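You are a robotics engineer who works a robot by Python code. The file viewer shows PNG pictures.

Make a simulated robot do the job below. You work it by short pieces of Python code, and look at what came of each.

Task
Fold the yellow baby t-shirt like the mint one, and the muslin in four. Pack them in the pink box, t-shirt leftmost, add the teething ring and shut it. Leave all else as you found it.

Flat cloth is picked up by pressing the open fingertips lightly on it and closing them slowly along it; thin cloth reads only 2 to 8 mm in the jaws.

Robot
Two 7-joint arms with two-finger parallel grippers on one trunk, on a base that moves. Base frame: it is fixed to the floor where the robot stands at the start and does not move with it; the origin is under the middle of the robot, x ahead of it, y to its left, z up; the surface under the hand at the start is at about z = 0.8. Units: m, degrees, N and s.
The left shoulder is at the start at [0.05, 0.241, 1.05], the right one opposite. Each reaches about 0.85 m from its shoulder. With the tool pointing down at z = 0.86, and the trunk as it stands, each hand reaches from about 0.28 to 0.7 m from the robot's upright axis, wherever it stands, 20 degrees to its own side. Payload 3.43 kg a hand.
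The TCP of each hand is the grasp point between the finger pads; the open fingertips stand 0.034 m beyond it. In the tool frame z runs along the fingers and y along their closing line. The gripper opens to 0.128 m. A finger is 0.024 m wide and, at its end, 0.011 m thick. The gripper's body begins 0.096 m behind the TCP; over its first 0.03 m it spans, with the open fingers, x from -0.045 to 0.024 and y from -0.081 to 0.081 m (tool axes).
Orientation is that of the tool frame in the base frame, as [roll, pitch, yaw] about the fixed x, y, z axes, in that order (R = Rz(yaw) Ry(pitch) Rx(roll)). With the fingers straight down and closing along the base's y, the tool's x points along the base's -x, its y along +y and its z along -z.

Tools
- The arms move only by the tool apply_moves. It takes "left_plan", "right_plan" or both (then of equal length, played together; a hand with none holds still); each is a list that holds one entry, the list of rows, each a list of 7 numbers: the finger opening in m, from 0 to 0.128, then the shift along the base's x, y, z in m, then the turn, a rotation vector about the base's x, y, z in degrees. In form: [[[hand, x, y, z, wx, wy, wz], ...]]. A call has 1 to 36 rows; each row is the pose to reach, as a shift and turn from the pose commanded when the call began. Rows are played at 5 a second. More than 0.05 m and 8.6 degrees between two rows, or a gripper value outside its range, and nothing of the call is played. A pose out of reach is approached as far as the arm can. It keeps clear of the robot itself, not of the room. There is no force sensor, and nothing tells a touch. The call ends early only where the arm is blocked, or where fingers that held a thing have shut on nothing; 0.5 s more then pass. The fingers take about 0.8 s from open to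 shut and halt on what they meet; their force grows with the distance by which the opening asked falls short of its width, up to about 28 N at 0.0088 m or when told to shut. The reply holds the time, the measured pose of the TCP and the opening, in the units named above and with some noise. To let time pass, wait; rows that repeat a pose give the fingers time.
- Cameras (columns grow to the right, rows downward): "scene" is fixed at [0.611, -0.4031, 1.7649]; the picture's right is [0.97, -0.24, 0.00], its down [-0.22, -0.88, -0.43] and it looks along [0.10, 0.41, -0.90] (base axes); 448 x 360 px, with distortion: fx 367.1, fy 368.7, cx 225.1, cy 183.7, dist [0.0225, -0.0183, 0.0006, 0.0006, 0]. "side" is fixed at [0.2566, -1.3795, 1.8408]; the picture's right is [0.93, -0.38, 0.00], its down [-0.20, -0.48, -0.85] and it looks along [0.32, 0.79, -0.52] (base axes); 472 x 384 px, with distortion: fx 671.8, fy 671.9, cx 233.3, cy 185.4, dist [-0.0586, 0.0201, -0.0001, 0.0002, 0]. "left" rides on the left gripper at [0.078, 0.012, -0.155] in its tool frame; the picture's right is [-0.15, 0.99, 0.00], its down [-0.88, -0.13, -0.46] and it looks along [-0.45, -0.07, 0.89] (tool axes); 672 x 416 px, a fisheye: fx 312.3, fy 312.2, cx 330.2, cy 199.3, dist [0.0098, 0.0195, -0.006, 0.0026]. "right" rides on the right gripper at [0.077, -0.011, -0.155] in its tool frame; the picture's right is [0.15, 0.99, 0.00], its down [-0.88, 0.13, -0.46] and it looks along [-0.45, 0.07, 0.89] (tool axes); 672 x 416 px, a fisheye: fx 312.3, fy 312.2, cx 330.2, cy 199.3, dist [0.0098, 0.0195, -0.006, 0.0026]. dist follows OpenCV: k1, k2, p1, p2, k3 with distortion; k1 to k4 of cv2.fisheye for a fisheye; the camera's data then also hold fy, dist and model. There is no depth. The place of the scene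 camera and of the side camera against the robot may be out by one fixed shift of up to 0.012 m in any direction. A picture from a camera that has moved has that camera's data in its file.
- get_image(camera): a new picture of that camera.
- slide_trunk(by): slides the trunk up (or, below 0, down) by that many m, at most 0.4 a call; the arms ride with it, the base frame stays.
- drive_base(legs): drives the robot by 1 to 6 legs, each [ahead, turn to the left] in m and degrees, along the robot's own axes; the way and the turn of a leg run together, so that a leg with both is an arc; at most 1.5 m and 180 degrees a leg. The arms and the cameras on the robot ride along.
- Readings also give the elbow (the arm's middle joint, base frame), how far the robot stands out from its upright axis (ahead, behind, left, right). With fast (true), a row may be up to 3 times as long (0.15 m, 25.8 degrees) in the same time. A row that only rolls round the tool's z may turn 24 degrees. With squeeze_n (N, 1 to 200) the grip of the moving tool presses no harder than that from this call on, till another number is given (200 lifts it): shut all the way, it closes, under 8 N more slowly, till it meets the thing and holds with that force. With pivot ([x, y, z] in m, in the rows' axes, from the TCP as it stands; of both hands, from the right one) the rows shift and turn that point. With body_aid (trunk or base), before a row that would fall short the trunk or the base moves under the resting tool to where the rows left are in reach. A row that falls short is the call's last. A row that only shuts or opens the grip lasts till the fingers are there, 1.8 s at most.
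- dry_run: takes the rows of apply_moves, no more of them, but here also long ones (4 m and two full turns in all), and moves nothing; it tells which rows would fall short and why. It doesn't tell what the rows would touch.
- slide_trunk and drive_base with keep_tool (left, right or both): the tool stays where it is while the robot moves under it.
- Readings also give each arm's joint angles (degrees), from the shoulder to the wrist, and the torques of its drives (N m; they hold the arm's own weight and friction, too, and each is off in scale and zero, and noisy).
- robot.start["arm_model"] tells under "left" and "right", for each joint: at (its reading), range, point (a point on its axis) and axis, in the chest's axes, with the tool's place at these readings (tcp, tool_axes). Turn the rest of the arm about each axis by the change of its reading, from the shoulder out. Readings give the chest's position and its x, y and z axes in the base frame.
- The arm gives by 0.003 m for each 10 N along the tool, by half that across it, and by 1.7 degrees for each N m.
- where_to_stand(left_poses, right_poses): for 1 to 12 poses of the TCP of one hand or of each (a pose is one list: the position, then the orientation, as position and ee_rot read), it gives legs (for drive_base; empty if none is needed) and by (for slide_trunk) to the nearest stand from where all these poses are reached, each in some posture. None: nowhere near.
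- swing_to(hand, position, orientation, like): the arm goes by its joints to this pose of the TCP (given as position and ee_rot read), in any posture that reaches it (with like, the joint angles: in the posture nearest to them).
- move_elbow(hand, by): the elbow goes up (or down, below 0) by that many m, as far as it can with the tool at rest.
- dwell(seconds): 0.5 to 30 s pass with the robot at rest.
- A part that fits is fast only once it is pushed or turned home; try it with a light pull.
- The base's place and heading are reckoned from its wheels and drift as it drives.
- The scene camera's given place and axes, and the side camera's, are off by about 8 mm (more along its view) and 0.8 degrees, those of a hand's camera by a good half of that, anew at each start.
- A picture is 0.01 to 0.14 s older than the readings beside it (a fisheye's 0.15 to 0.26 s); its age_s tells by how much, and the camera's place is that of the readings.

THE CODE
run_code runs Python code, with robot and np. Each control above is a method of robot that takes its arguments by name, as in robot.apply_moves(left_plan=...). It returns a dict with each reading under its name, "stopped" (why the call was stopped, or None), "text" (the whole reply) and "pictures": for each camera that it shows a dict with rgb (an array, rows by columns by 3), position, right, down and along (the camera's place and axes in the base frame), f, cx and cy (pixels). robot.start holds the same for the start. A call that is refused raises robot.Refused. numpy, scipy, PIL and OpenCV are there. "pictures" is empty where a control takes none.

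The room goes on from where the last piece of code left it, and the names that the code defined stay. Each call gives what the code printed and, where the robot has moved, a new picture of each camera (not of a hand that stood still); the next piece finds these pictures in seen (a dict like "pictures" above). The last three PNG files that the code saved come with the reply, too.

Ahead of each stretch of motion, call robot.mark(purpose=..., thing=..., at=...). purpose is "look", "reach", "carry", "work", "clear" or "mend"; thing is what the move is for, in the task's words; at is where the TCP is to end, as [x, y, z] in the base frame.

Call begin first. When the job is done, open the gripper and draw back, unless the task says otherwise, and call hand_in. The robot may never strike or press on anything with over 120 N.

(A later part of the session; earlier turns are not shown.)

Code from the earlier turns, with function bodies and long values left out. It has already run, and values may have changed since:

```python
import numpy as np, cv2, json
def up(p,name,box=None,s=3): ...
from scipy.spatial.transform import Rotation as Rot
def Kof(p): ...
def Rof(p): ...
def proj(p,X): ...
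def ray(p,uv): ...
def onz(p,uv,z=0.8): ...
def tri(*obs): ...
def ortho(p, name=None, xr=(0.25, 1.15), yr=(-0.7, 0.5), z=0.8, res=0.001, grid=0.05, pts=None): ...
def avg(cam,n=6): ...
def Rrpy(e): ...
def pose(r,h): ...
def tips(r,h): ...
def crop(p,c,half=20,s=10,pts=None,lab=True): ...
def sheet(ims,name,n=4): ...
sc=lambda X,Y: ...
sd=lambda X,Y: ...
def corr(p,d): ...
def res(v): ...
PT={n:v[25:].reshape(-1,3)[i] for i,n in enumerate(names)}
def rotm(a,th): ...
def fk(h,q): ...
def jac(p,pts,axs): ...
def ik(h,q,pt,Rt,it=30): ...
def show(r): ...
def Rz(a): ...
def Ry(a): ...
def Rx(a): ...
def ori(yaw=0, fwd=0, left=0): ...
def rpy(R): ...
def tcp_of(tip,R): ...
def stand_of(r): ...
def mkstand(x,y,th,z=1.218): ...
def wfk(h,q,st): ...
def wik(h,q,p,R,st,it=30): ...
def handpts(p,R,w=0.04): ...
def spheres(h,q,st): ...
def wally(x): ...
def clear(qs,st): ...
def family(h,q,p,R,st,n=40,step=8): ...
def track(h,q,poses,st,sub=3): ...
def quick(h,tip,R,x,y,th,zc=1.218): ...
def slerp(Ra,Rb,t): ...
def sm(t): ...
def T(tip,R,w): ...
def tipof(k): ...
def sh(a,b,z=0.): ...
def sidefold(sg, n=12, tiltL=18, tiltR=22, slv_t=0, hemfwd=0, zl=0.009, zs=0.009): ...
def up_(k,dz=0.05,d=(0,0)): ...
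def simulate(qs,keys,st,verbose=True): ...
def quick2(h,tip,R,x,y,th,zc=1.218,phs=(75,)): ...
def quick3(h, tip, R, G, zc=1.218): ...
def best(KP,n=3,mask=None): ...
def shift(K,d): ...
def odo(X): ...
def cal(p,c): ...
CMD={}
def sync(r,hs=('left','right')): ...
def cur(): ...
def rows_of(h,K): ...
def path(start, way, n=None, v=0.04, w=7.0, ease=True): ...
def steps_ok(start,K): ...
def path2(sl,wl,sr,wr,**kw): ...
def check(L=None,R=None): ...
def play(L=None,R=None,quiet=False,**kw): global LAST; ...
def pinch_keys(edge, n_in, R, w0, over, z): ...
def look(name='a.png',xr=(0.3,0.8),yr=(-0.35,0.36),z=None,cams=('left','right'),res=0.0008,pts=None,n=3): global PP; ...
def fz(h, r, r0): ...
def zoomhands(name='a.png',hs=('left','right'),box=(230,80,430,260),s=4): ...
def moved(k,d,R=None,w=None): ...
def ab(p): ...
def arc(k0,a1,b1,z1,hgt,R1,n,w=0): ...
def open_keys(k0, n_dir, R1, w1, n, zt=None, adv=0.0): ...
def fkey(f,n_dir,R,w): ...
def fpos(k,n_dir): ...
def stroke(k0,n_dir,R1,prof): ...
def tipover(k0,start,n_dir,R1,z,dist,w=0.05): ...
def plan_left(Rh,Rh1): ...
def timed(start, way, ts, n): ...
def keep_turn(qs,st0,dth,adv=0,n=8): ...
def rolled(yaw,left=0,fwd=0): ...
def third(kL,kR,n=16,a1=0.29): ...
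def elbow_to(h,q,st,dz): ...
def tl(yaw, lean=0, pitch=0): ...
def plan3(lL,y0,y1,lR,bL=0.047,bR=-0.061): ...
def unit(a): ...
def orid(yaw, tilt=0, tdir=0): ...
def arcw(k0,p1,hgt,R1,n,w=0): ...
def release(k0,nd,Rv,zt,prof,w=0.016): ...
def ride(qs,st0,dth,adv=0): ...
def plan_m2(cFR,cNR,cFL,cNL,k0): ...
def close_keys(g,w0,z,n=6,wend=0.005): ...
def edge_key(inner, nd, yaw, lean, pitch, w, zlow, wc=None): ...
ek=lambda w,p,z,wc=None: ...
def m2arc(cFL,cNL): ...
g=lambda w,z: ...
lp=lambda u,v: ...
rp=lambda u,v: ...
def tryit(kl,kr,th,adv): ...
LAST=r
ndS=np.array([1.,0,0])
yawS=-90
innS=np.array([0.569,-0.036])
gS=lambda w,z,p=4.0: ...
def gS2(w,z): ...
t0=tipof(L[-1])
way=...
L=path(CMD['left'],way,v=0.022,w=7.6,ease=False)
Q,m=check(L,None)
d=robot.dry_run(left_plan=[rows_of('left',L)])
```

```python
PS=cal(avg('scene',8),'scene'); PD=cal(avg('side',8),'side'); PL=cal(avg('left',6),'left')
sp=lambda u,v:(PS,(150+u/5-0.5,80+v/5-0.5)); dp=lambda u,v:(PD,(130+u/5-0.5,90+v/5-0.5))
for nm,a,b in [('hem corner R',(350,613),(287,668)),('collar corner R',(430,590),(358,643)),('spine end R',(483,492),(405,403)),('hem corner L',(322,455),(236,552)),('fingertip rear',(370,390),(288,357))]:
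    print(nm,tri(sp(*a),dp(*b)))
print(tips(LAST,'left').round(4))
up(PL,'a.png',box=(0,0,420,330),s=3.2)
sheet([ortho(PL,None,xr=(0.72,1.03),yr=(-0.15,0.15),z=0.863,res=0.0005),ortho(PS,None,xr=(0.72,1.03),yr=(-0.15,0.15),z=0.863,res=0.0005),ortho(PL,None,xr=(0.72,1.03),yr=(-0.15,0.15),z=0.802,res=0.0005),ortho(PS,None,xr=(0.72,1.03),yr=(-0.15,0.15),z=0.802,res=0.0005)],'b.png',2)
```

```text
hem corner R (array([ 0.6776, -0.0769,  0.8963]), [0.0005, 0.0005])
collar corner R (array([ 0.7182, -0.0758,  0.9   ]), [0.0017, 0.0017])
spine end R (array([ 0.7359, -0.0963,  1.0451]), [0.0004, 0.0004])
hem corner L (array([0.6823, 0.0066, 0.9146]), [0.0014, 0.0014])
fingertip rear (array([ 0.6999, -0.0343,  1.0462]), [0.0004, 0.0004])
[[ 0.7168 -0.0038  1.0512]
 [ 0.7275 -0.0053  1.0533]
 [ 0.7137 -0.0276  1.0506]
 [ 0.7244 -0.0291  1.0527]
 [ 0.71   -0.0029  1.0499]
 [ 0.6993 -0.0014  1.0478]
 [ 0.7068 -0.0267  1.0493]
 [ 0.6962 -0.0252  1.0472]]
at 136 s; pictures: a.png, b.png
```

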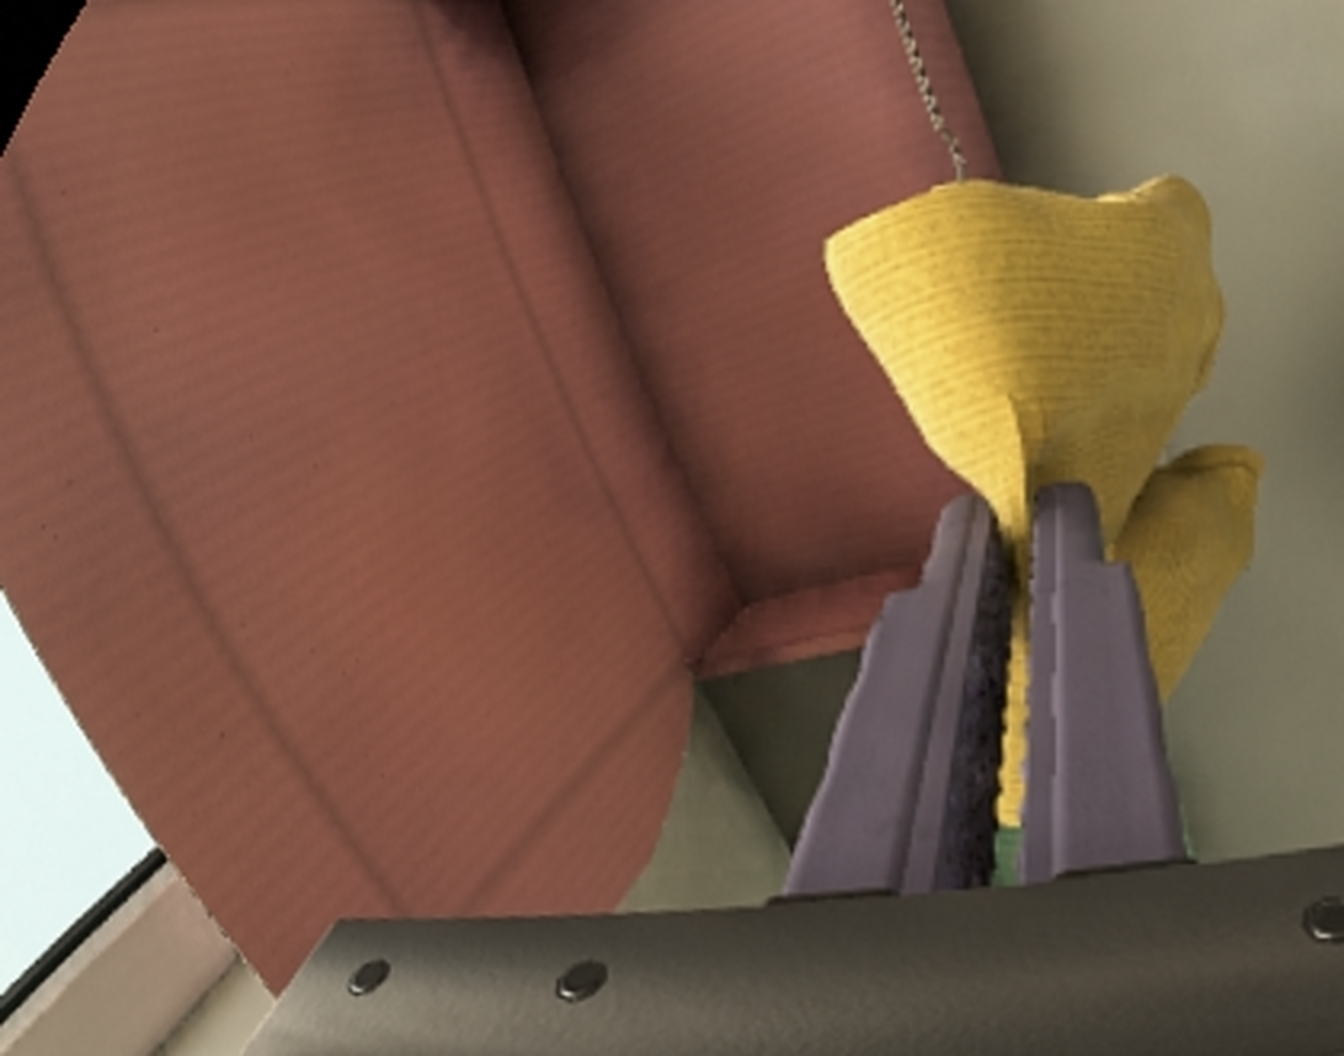

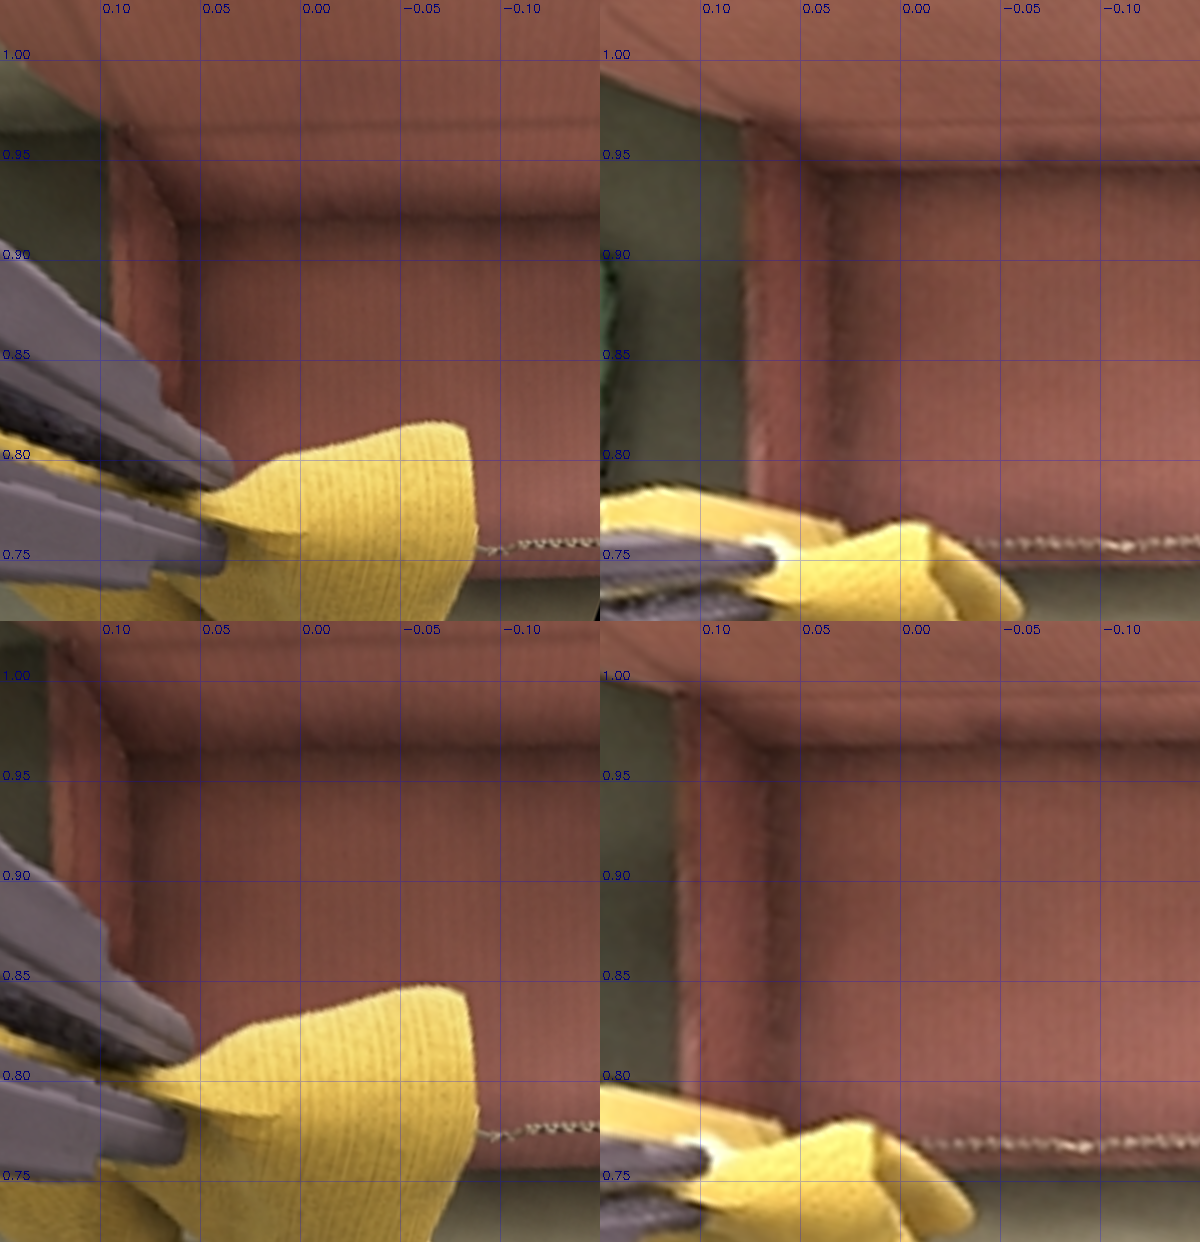

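```python
DR={'R':Rz(0.3),'c':np.array([0.8,-0.05,0.]),'t':np.array([-0.008,-0.001,0.])}
for k in('bFLt','bFRt','bBLt','bBRt','notch','lidFL','lidFR','flapL','flapR','ring'): print(k,odo(PT[k]).round(4))
# box frame: origin at the middle of the hinge line on the table, x ahead, y left
BX={'o':np.array([0.969,-0.095,0.]),'R':Rz(1.5),'D':0.213,'W':0.376,'zt':0.864}
def hpts(k):
    p,R,w=k; w=max(w,0.003); L=[]
    for z in np.linspace(0.034,-0.096,27):
        hx=0.012 if z>0.012 else 0.017; th=0.011+0.008*(0.034-z)/0.13
        L+=[[sx*hx,sy*(w/2+t),z] for sx in(-1,0,1) for sy in(-1,1) for t in(0,th)]
    nf=len(L)
    L+=[[x,y,z] for x in(-0.026,0,0.026) for y in np.linspace(-0.081,0.081,13) for z in(-0.096,-0.115,-0.135,-0.15)]
    L+=[[-0.047,y,z] for y in(-0.02,0,0.02) for z in(-0.096,-0.125,-0.155)]
    L+=[[0.078+a,b,-0.155+c] for a in(-0.02,0,0.022) for b in(-0.033,0,0.033) for c in(-0.022,0,0.02)]
    L+=[[0.045*np.cos(a),0.045*np.sin(a),z] for a in np.arange(0,6.28,0.52) for z in(-0.17,-0.2,-0.23,-0.26)]
    return p+np.array(L)@R.T
def dbox(P,lo,hi):
    d=np.maximum(np.array(lo)-P,P-np.array(hi)); return (np.linalg.norm(np.maximum(d,0),axis=1)+np.minimum(d.max(1),0)).min()
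def boxclear(K,lid=True):
    out={}
    for i,k in enumerate(K):
        P=(hpts(k)-BX['o'])@BX['R']; D,W,zt=BX['D'],BX['W']/2,BX['zt']
        c={'front':dbox(P,[-D-0.002,-W,0.79],[-D+0.003,W,zt]),'left':dbox(P,[-D,W-0.011,0.79],[0,W,zt]),'right':dbox(P,[-D,-W,0.79],[0,-W+0.011,zt]),
           'back':dbox(P,[-0.003,-W,0.79],[0.002,W,zt]),'floor':P[:,2].min()-0.802}
        if lid: c['lid']=dbox(P,[-0.003,-W-0.045,zt],[0.004,W+0.045,1.125])
        for n,v in c.items():
            if n not in out or v<out[n][0]: out[n]=(round(float(v),4),i)
    return out
yS=-0.002
wayA=[T([0.85,-0.006,1.04],ori(91.5,fwd=30),0),T([0.915,yS,1.012],ori(91.5,fwd=42),0),T([0.930,yS,0.978],ori(91.5,fwd=45),0)]
LA=path(CMD['left'],wayA,v=0.024); Q,m=check(LA,None); print(boxclear(LA))
wayB=[T([0.926,yS,0.958],ori(91.5,fwd=45),0),T([0.903,yS,0.949],ori(91.5,fwd=42),0),T([0.875,yS-0.001,0.934],ori(91.5,fwd=37),0),T([0.845,yS-0.002,0.906],ori(91.5,fwd=31),0),T([0.820,yS-0.003,0.868],ori(91.5,fwd=24),0),T([0.803,yS-0.003,0.832],ori(91.5,fwd=17),0)]
LB=path(LA[-1],wayB,v=0.016); Q,m=simulate(cur(),{'left':LA+LB},stand_of(LAST)); print(len(LB),Q['left'][-1].round(0),boxclear(LB))
print(robot.dry_run(left_plan=[rows_of('left',LA+LB)])['text'][:300])
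```

```text
bFLt [0.7516 0.082  0.8625]
bFRt [ 0.7623 -0.2871  0.8657]
bBLt [0.9638 0.092  0.8593]
bBRt [ 0.9764 -0.2842  0.8635]
notch [ 0.7585 -0.0961  0.8495]
lidFL [0.9679 0.0859 1.0611]
lidFR [ 0.9764 -0.2669  1.0689]
flapL [0.964  0.1329 1.0447]
flapR [ 0.9777 -0.3246  1.0445]
ring [ 0.9233 -0.4575  0.8053]
   {'wall_l': (0.092, 0), 'tab_l': (0.214, 11), 'body_l': (0.19, 11), 'lim_l': (0.018, 11), 'wall_r': (0.639, 0), 'tab_r': (0.191, 0), 'body_r': (0.112, 0), 'lim_r': (0.008, 0), 'arms': (0.284, 0)}
   rows {'left': 12} {'left': [97.0, 15.0, -118.0, 60.0, 69.0, -42.0, 154.0]}
{'front': (0.1502, 11), 'left': (0.1268, 11), 'right': (0.2742, 11), 'back': (0.1131, 11), 'floor': (0.1669, 11), 'lid': (0.0246, 11)}
   {'wall_l': (0.092, 0), 'tab_l': (0.135, 25), 'body_l': (0.19, 11), 'lim_l': (0.015, 15), 'wall_r': (0.639, 0), 'tab_r': (0.191, 0), 'body_r': (0.112, 0), 'lim_r': (0.008, 0), 'arms': (0.284, 0)}
14 [  88.   15. -116.   60.   89.  -54.  140.] {'front': (0.0198, 13), 'left': (0.0654, 13), 'right': (0.213, 13), 'back': (0.0964, 1), 'floor': (0.0263, 13), 'lid': (0.0257, 0)}
every row is in reach
at 136 s; pictures: scene, side
```

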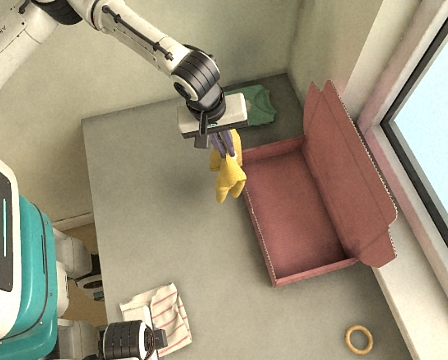

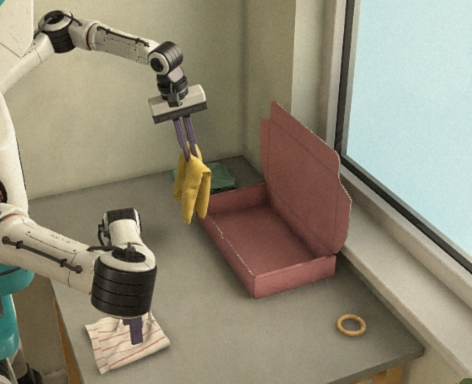

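```python
yS=-0.006
wayA=[T([0.85,-0.008,1.04],ori(91.5,fwd=30),0),T([0.915,yS,1.012],ori(91.5,fwd=42),0),T([0.930,yS,0.976],ori(91.5,fwd=45),0)]
LA=path(CMD['left'],wayA,v=0.024); Q,m=check(LA,None)
robot.mark(purpose='carry',thing='yellow baby t-shirt',at=[float(v) for v in LA[-1][0]])
r=play(LA,None)
up(avg('side',6),'a.png',box=(180,100,360,280),s=5.5)
up(avg('scene',6),'b.png',box=(220,80,400,260),s=5.5)
```

```text
{'wall_l': (0.092, 0), 'tab_l': (0.212, 11), 'body_l': (0.189, 11), 'lim_l': (0.018, 11), 'wall_r': (0.639, 0), 'tab_r': (0.191, 0), 'body_r': (0.112, 0), 'lim_r': (0.008, 0), 'arms': (0.284, 0)}
   rows {'left': 12} {'left': [97.0, 15.0, -118.0, 60.0, 68.0, -42.0, 154.0]}
   left err mm [ 0.2 -0.4 -0.4] tip [ 0.9302 -0.0064  0.9755] w 0.0068 tq [18.23, 0.53, 4.54, -2.59, -0.5, 0.54, 0.06]
at 140 s; pictures: scene, left, side, a.png, b.png
```

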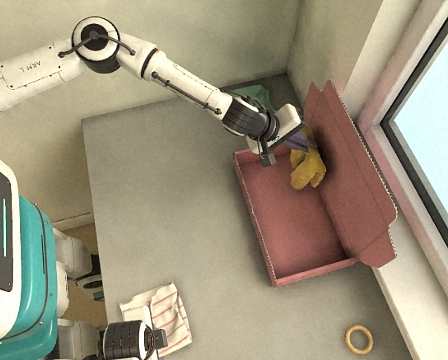

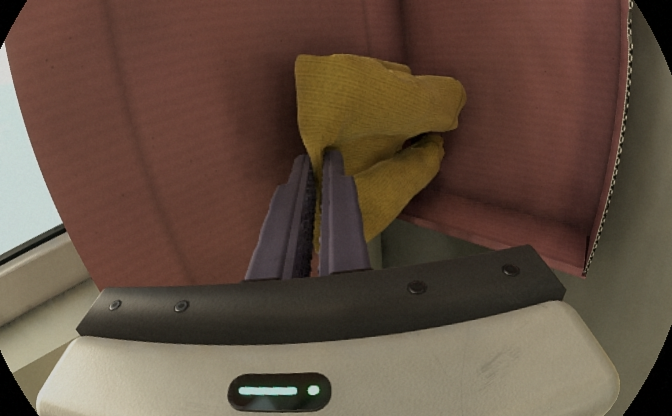

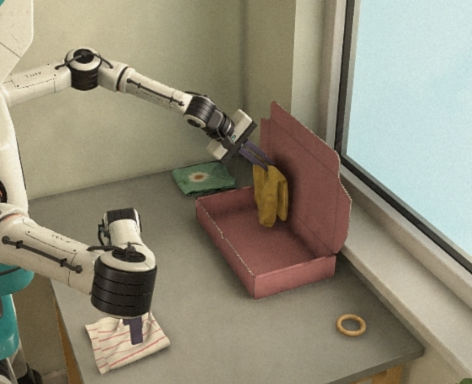

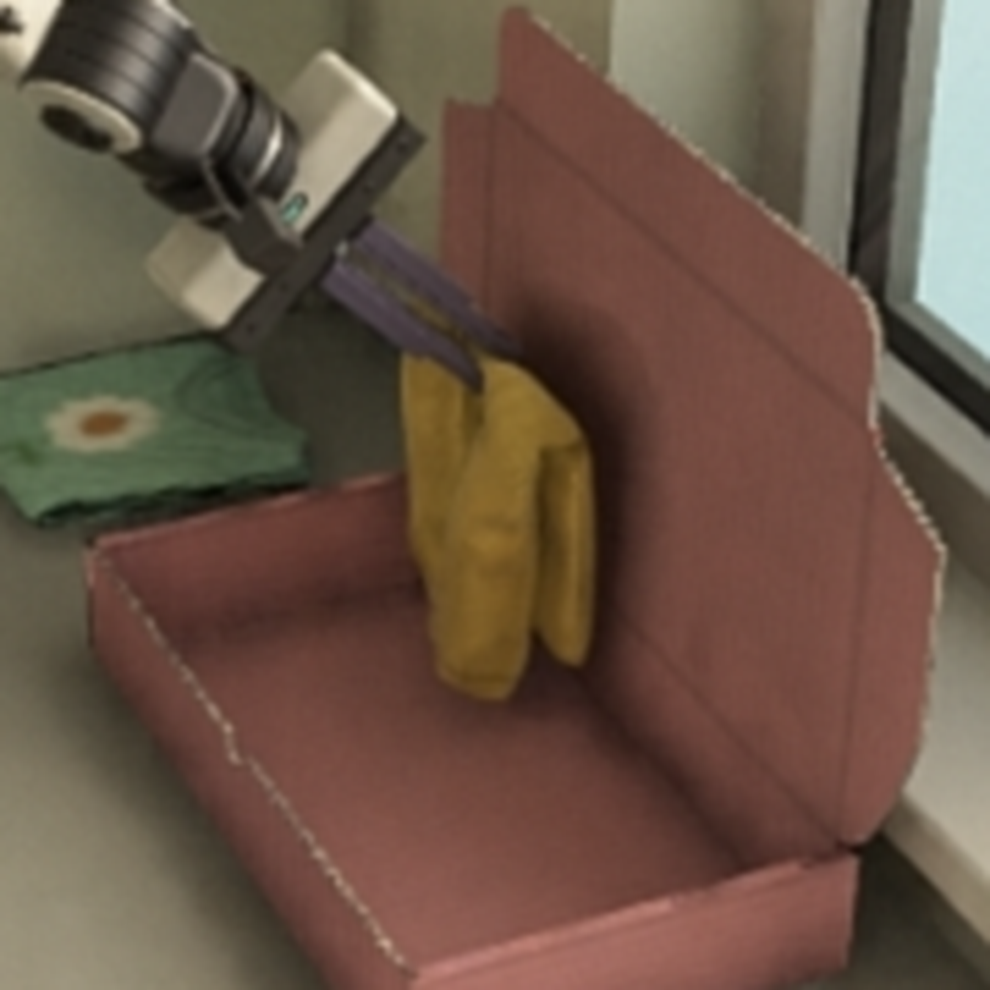

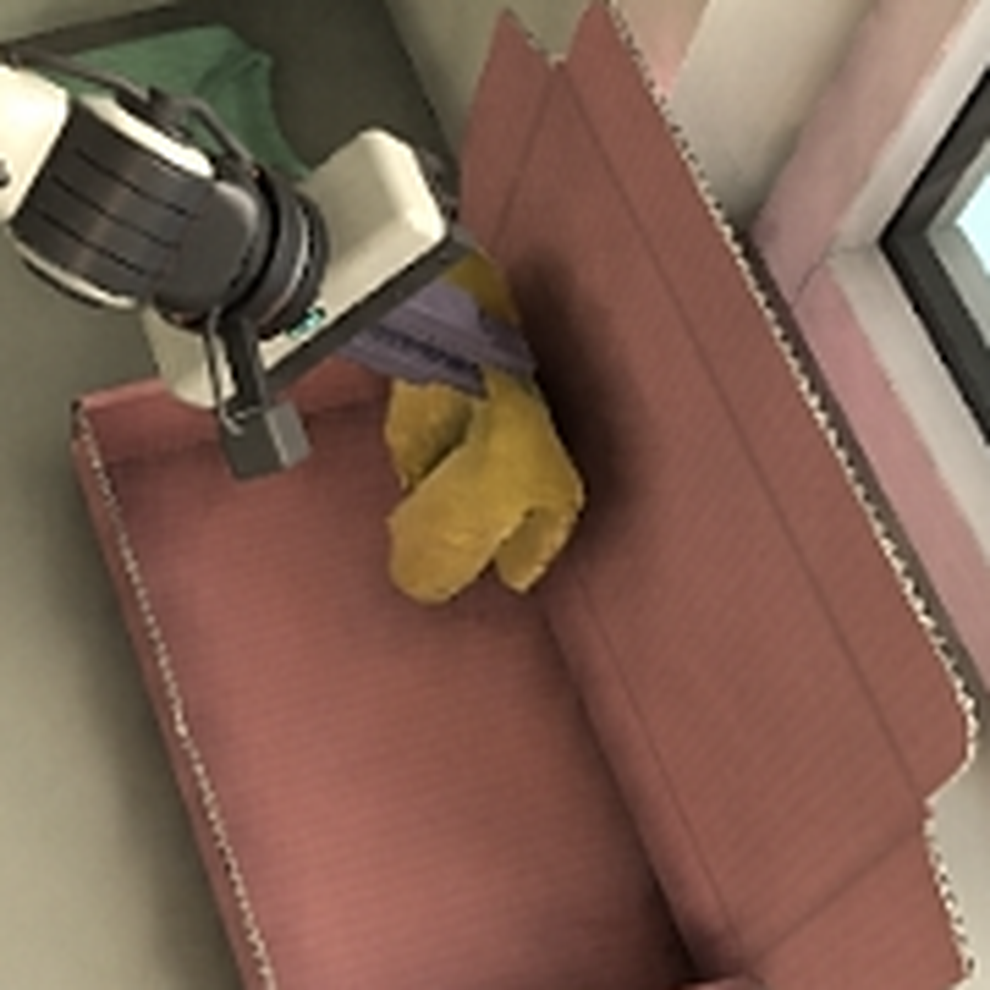

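```python
PS=cal(avg('scene',8),'scene'); PD=cal(avg('side',8),'side'); PL=cal(avg('left',8),'left')
def gam(p,g=0.7):
    q=dict(p); q['rgb']=(255*(p['rgb']/255.)**g).astype('uint8'); return q
up(gam(PL),'a.png',box=(280,30,500,250),s=5)
sp=lambda u,v:(PS,(220+u/5.5-0.5,80+v/5.5-0.5)); dp=lambda u,v:(PD,(180+u/5.5-0.5,100+v/5.5-0.5))
for nm,a,b in [('hem corner R',(430,603),(497,700)),('collar corner R',(525,592),(575,667)),('spine end R',(583,500),(585,445)),('fingertip rear',(483,397),(480,392))]:
    print(nm,tri(sp(*a),dp(*b)))
print(tips(LAST,'left').round(4))
sheet([ortho(gam(PL),None,xr=(0.72,1.03),yr=(-0.15,0.15),z=0.83,res=0.0005),ortho(gam(PS),None,xr=(0.72,1.03),yr=(-0.15,0.15),z=0.83,res=0.0005)],'b.png',2)
```

```text
hem corner R (array([ 0.9103, -0.0499,  0.812 ]), [0.0029, 0.0029])
collar corner R (array([ 0.9502, -0.0615,  0.8293]), [0.0009, 0.0009])
spine end R (array([ 0.9414, -0.0771,  0.9652]), [0.0004, 0.0004])
fingertip rear (array([ 0.9151, -0.0173,  0.9674]), [0.0003, 0.0003])
[[ 0.9324  0.0056  0.9777]
 [ 0.9402  0.0059  0.9855]
 [ 0.9328 -0.0184  0.9782]
 [ 0.9406 -0.0181  0.9859]
 [ 0.9276  0.0055  0.9729]
 [ 0.9198  0.0052  0.9651]
 [ 0.928  -0.0185  0.9734]
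 [ 0.9202 -0.0188  0.9656]]
at 140 s; pictures: a.png, b.png
```

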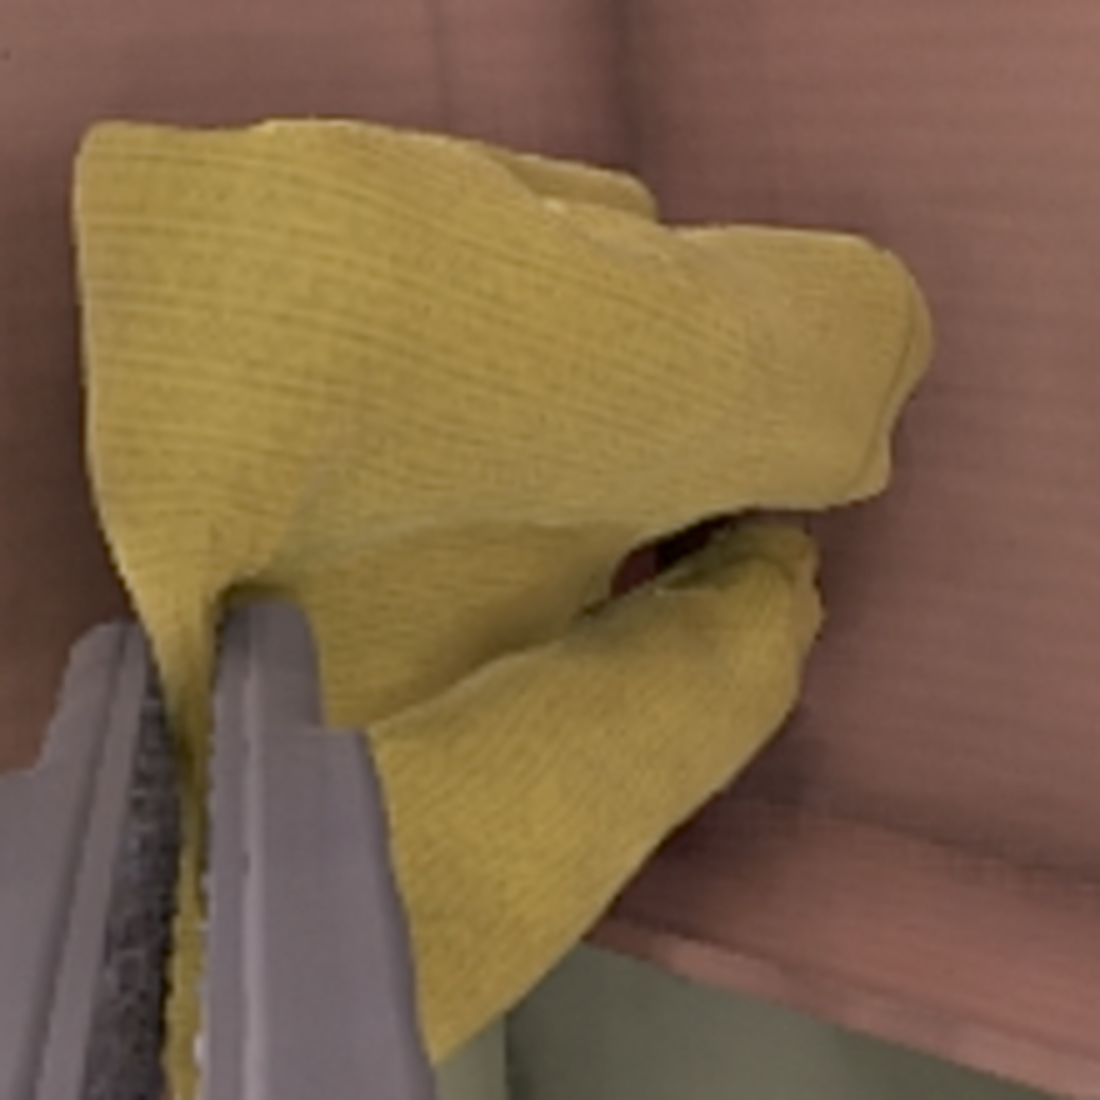

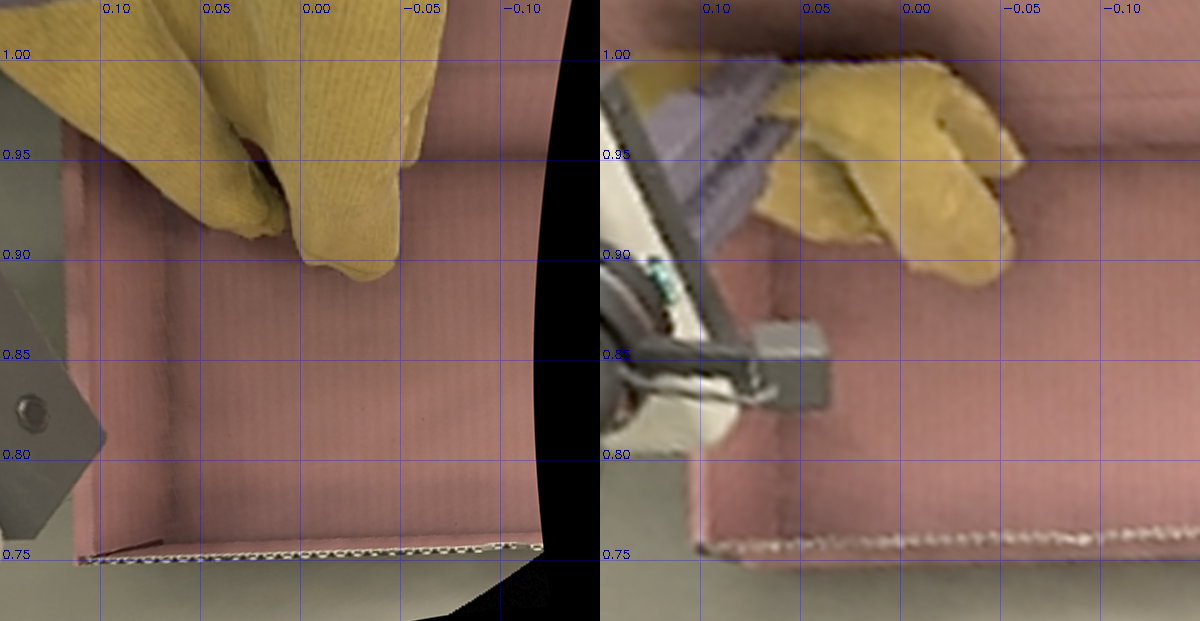

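```python
wayB=[T([0.931,yS,0.959],ori(91.5,fwd=43),0),T([0.900,yS,0.954],ori(91.5,fwd=34),0),T([0.866,yS,0.947],ori(91.5,fwd=26),0),T([0.833,yS,0.929],ori(91.5,fwd=20),0),T([0.808,yS,0.898],ori(91.5,fwd=16),0),
      T([0.799,yS,0.862],ori(91.5,fwd=15),0),T([0.800,yS,0.835],ori(91.5,fwd=16),0),T([0.808,yS,0.824],ori(91.5,fwd=19),0)]
LB=path(CMD['left'],wayB,v=0.016); Q,m=check(LB,None); print(boxclear(LB))
d=robot.dry_run(left_plan=[rows_of('left',LB)]); print(d['text'][:300])
if 'every row' in d['text']:
    robot.mark(purpose='carry',thing='yellow baby t-shirt',at=[float(v) for v in LB[-1][0]])
    r=play(LB,None)
    up(gam(avg('side',6)),'a.png',box=(160,120,340,300),s=5.5)
    up(gam(avg('scene',6)),'b.png',box=(200,90,380,270),s=5.5)
    up(gam(avg('left',6)),'c.png',box=(60,0,460,290),s=3)
```

```text
{'wall_l': (0.135, 11), 'tab_l': (0.123, 16), 'body_l': (0.186, 1), 'lim_l': (0.02, 0), 'wall_r': (0.639, 0), 'tab_r': (0.191, 0), 'body_r': (0.112, 0), 'lim_r': (0.008, 0), 'arms': (0.299, 15)}
   rows {'left': 17} {'left': [87.0, 16.0, -115.0, 60.0, 85.0, -52.0, 142.0]}
{'front': (0.018, 15), 'left': (0.0664, 15), 'right': (0.2063, 16), 'back': (0.0955, 1), 'floor': (0.0178, 16), 'lid': (0.0237, 0)}
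every row is in reach
   left err mm [-0.9 -0.6  0.5] tip [ 0.8072 -0.0066  0.8245] w 0.0068 tq [16.53, -0.69, 3.98, -2.16, -0.2, 0.32, 0.02]
at 144 s; pictures: scene, left, side, a.png, b.png, c.png
```

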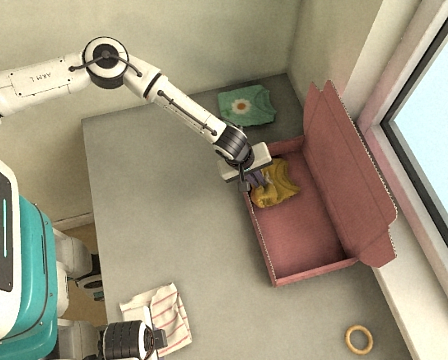

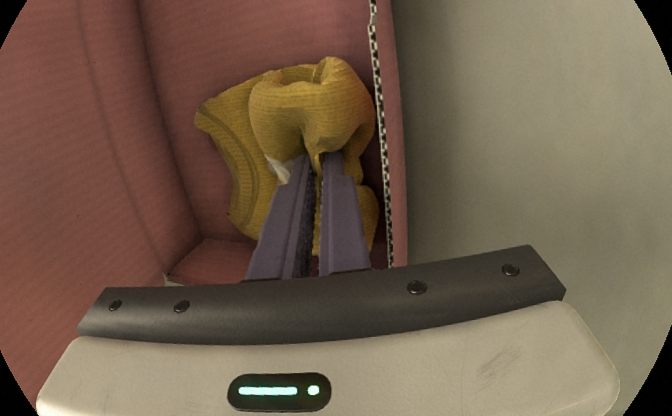

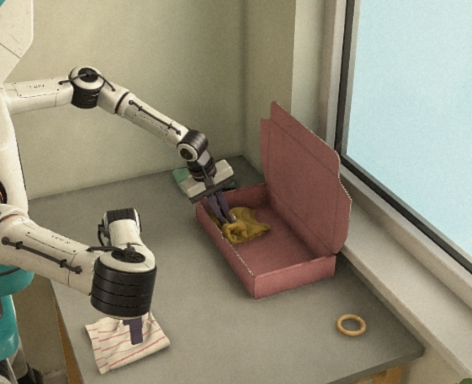

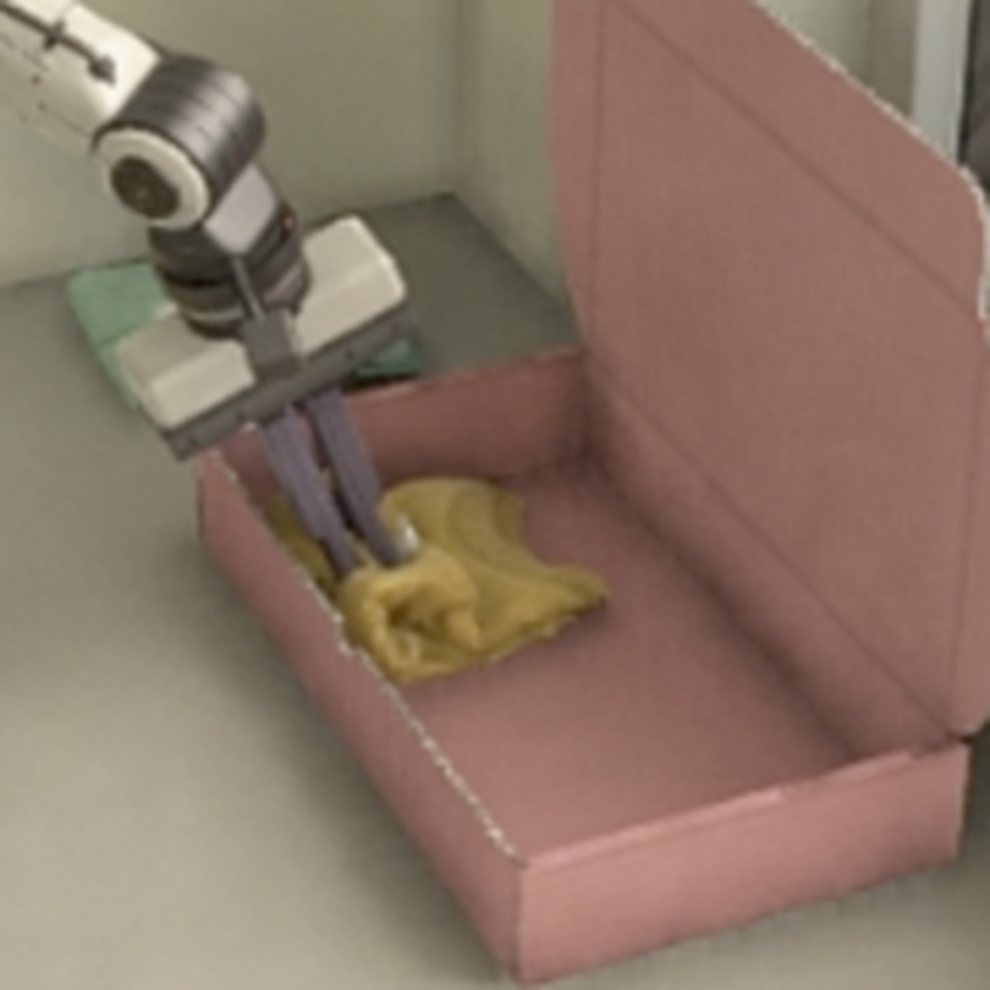

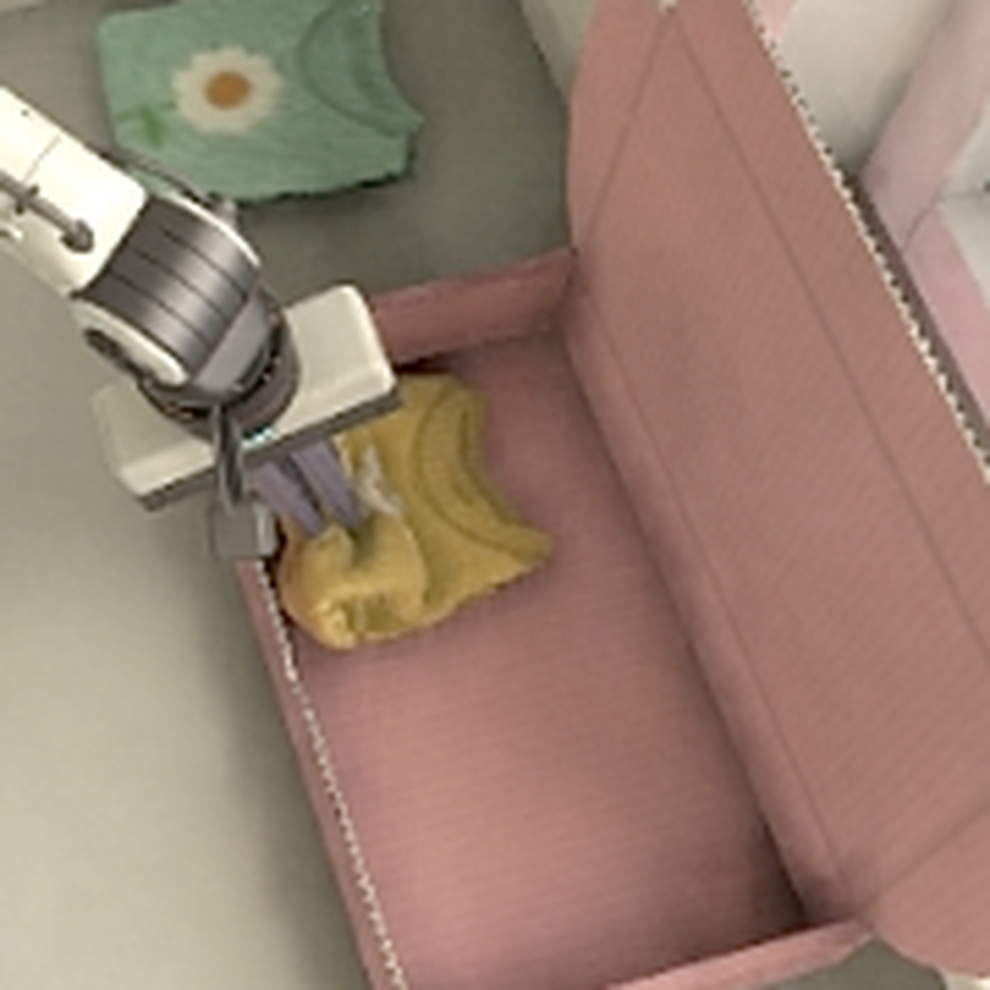

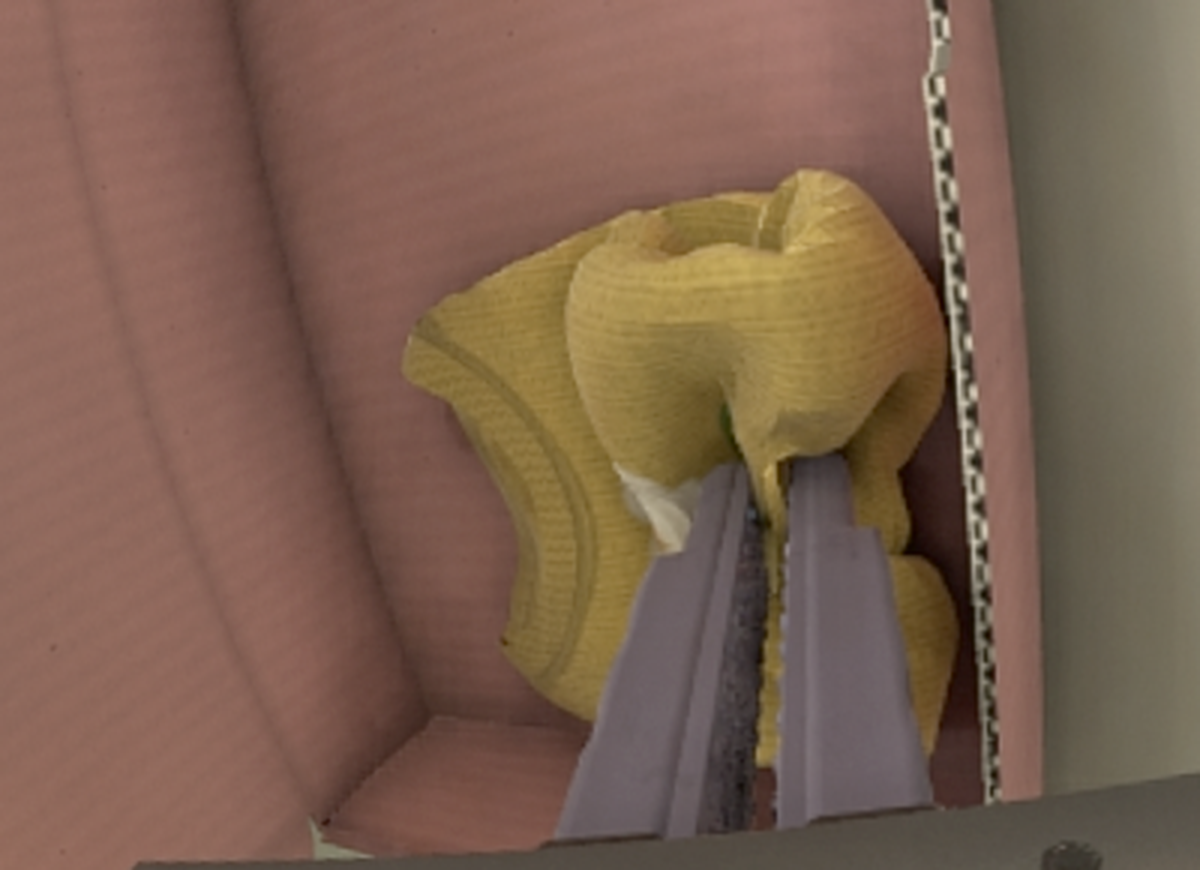

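```python
PS=cal(avg('scene',10),'scene'); PD=cal(avg('side',10),'side'); PL=cal(avg('left',8),'left')
sheet([ortho(gam(P_),None,xr=(0.72,1.0),yr=(-0.15,0.13),z=0.81,res=0.0005) for P_ in(PL,PS,PD)],'a.png',3)
up(gam(PD),'b.png',box=(205,195,285,255),s=14)
up(gam(PL),'c.png',box=(180,40,400,270),s=5)
```

```text
at 144 s; pictures: a.png, b.png, c.png
```

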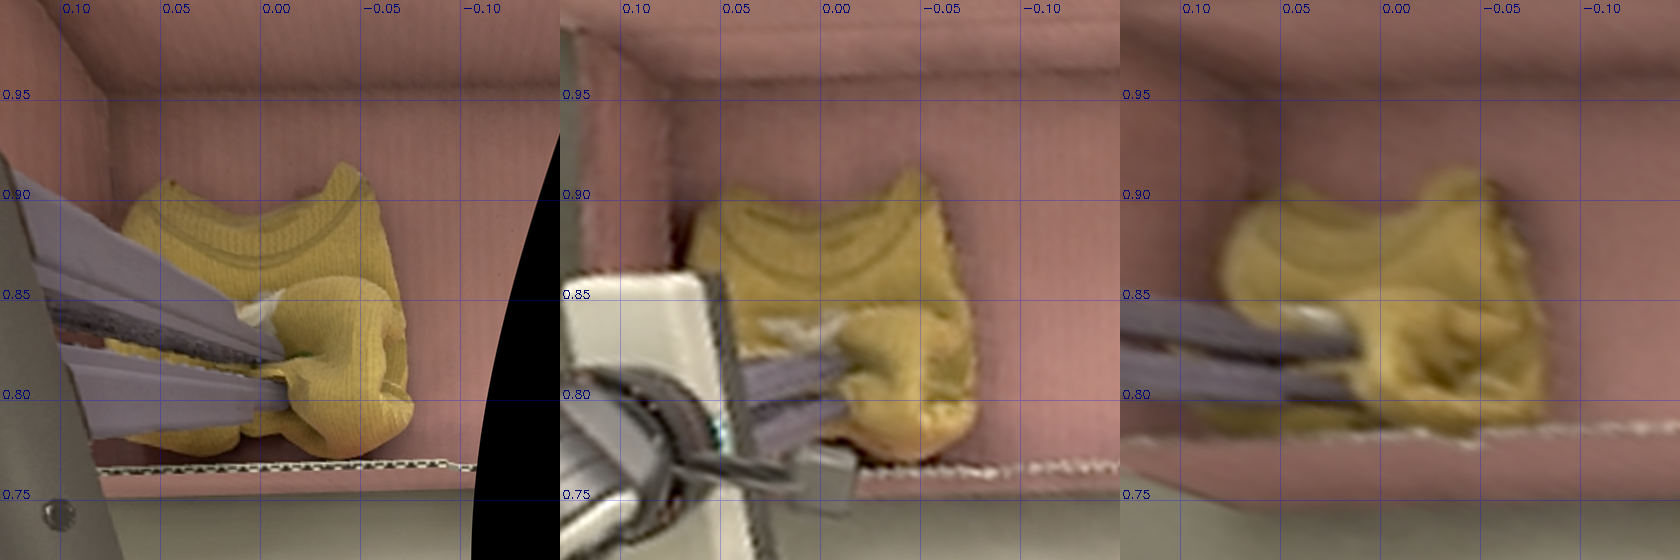

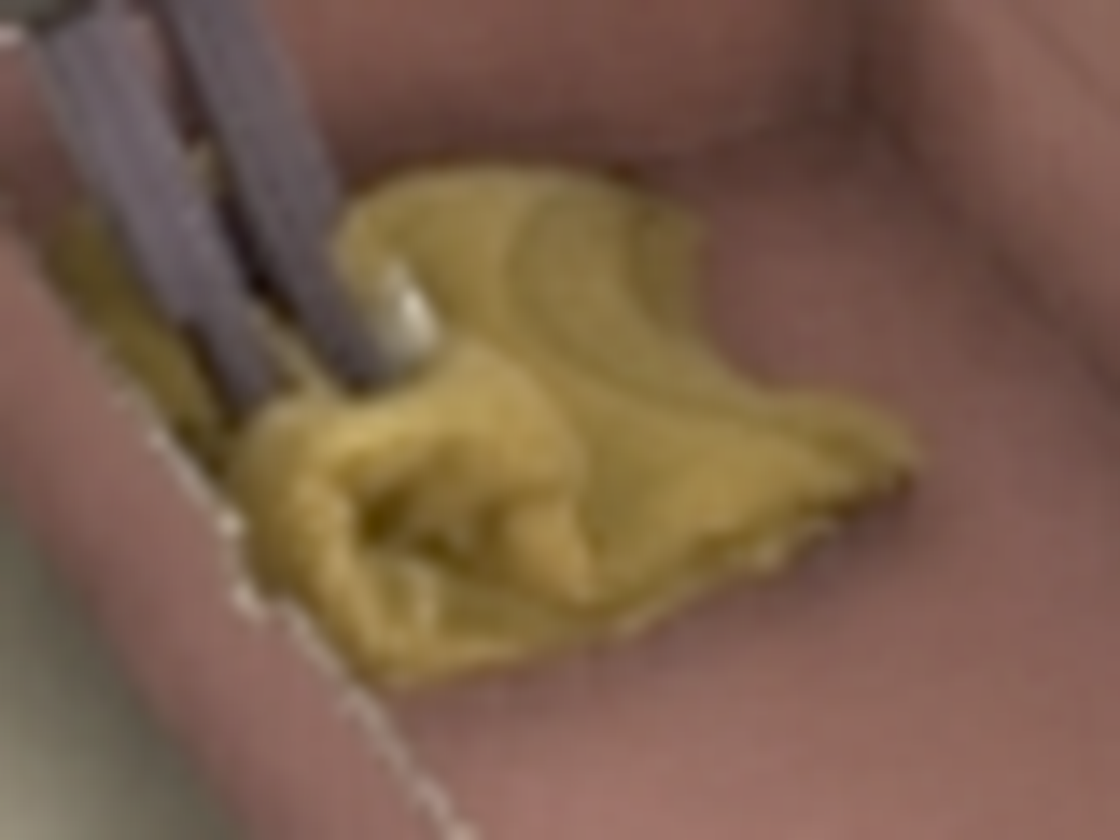

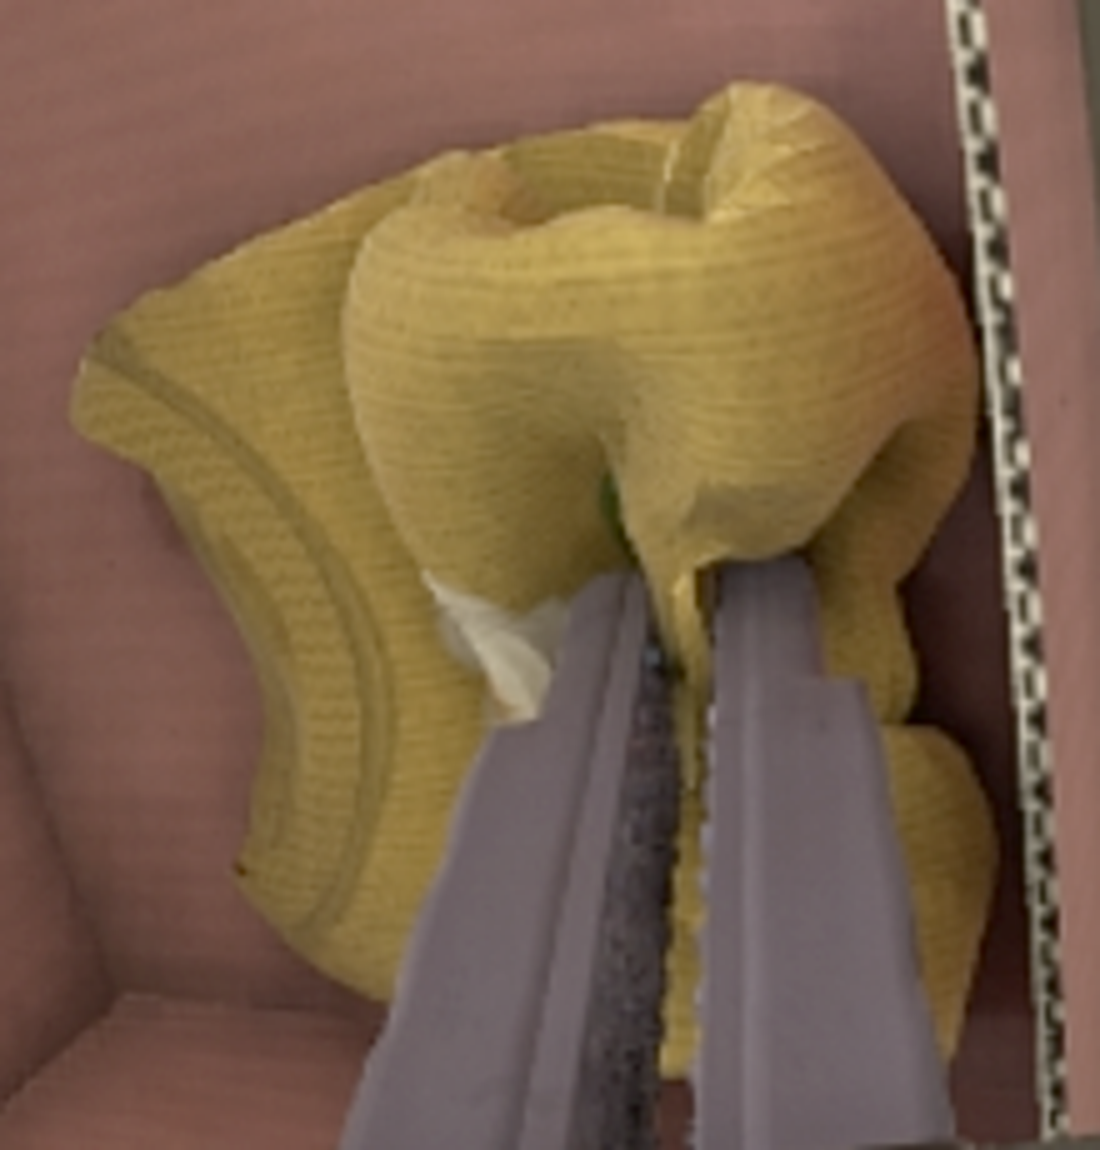

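```python
yC=-0.105
way=[T([0.802,yS,0.86],ori(91,fwd=17),0),T([0.812,yS,0.92],ori(91,fwd=17),0),T([0.825,-0.012,0.985],ori(91,fwd=18),0),T([0.815,-0.03,1.045],ori(90,fwd=16),0),
     T([0.745,-0.075,1.052],ori(90,fwd=6),0),T([0.712,-0.10,1.02],ori(90,fwd=0),0),T([0.708,yC,0.975],ori(90,fwd=-3),0)]
L=path(CMD['left'],way,v=0.026); Q,m=check(L,None); print(boxclear(L)); print(Q['left'][::3].round(0))
d=robot.dry_run(left_plan=[rows_of('left',L)]); print(d['text'][:300])
way2=[T([0.69,yC,0.957],ori(90,fwd=-3),0),T([0.65,yC,0.943],ori(90,fwd=4),0),T([0.605,yC,0.908],ori(90,fwd=16),0),T([0.565,yC,0.86],ori(90,fwd=30),0),T([0.54,yC,0.82],ori(90,fwd=40),0)]
L2=path(L[-1],way2,v=0.02); Q,m2=simulate(cur(),{'left':L+L2},stand_of(LAST)); print(Q['left'][len(L):][::2].round(0))
```

```text
{'wall_l': (0.133, 3), 'tab_l': (0.139, 0), 'body_l': (0.164, 17), 'lim_l': (0.028, 17), 'wall_r': (0.639, 0), 'tab_r': (0.192, 0), 'body_r': (0.112, 0), 'lim_r': (0.008, 0), 'arms': (0.237, 17)}
   rows {'left': 18} {'left': [100.0, 5.0, -106.0, 56.0, 109.0, -85.0, 138.0]}
{'front': (0.0225, 0), 'left': (0.0664, 0), 'right': (0.1989, 17), 'back': (0.1474, 0), 'floor': (0.0329, 0), 'lid': (0.1021, 6)}
[[  89.   16. -116.   62.   87.  -54.  141.]
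 [  95.   17. -113.   63.   91.  -60.  138.]
 [ 100.   16. -110.   59.   96.  -67.  134.]
 [ 106.   12. -107.   55.  101.  -77.  130.]
 [ 108.    9. -105.   59.  107.  -85.  136.]
 [ 104.    6. -105.   59.  109.  -87.  139.]]
every row is in reach
   {'wall_l': (0.133, 3), 'tab_l': (0.07, 30), 'body_l': (0.045, 30), 'lim_l': (-0.059, 30), 'wall_r': (0.639, 0), 'tab_r': (0.192, 0), 'body_r': (0.112, 0), 'lim_r': (0.008, 0), 'arms': (0.057, 27)}
[[ 100.    6. -107.   60.  109.  -84.  140.]
 [ 101.   11. -108.   75.  105.  -78.  149.]
 [ 104.   16. -112.   94.   95.  -69.  165.]
 [ 105.   16. -117.  110.   78.  -64.  186.]
 [ 102.   12. -123.  120.   58.  -67.  208.]
 [  96.    6. -129.  124.   42.  -77.  223.]
 [  89.    1. -134.  124.   32.  -85.  231.]]
at 144 s; pictures: scene, side
```

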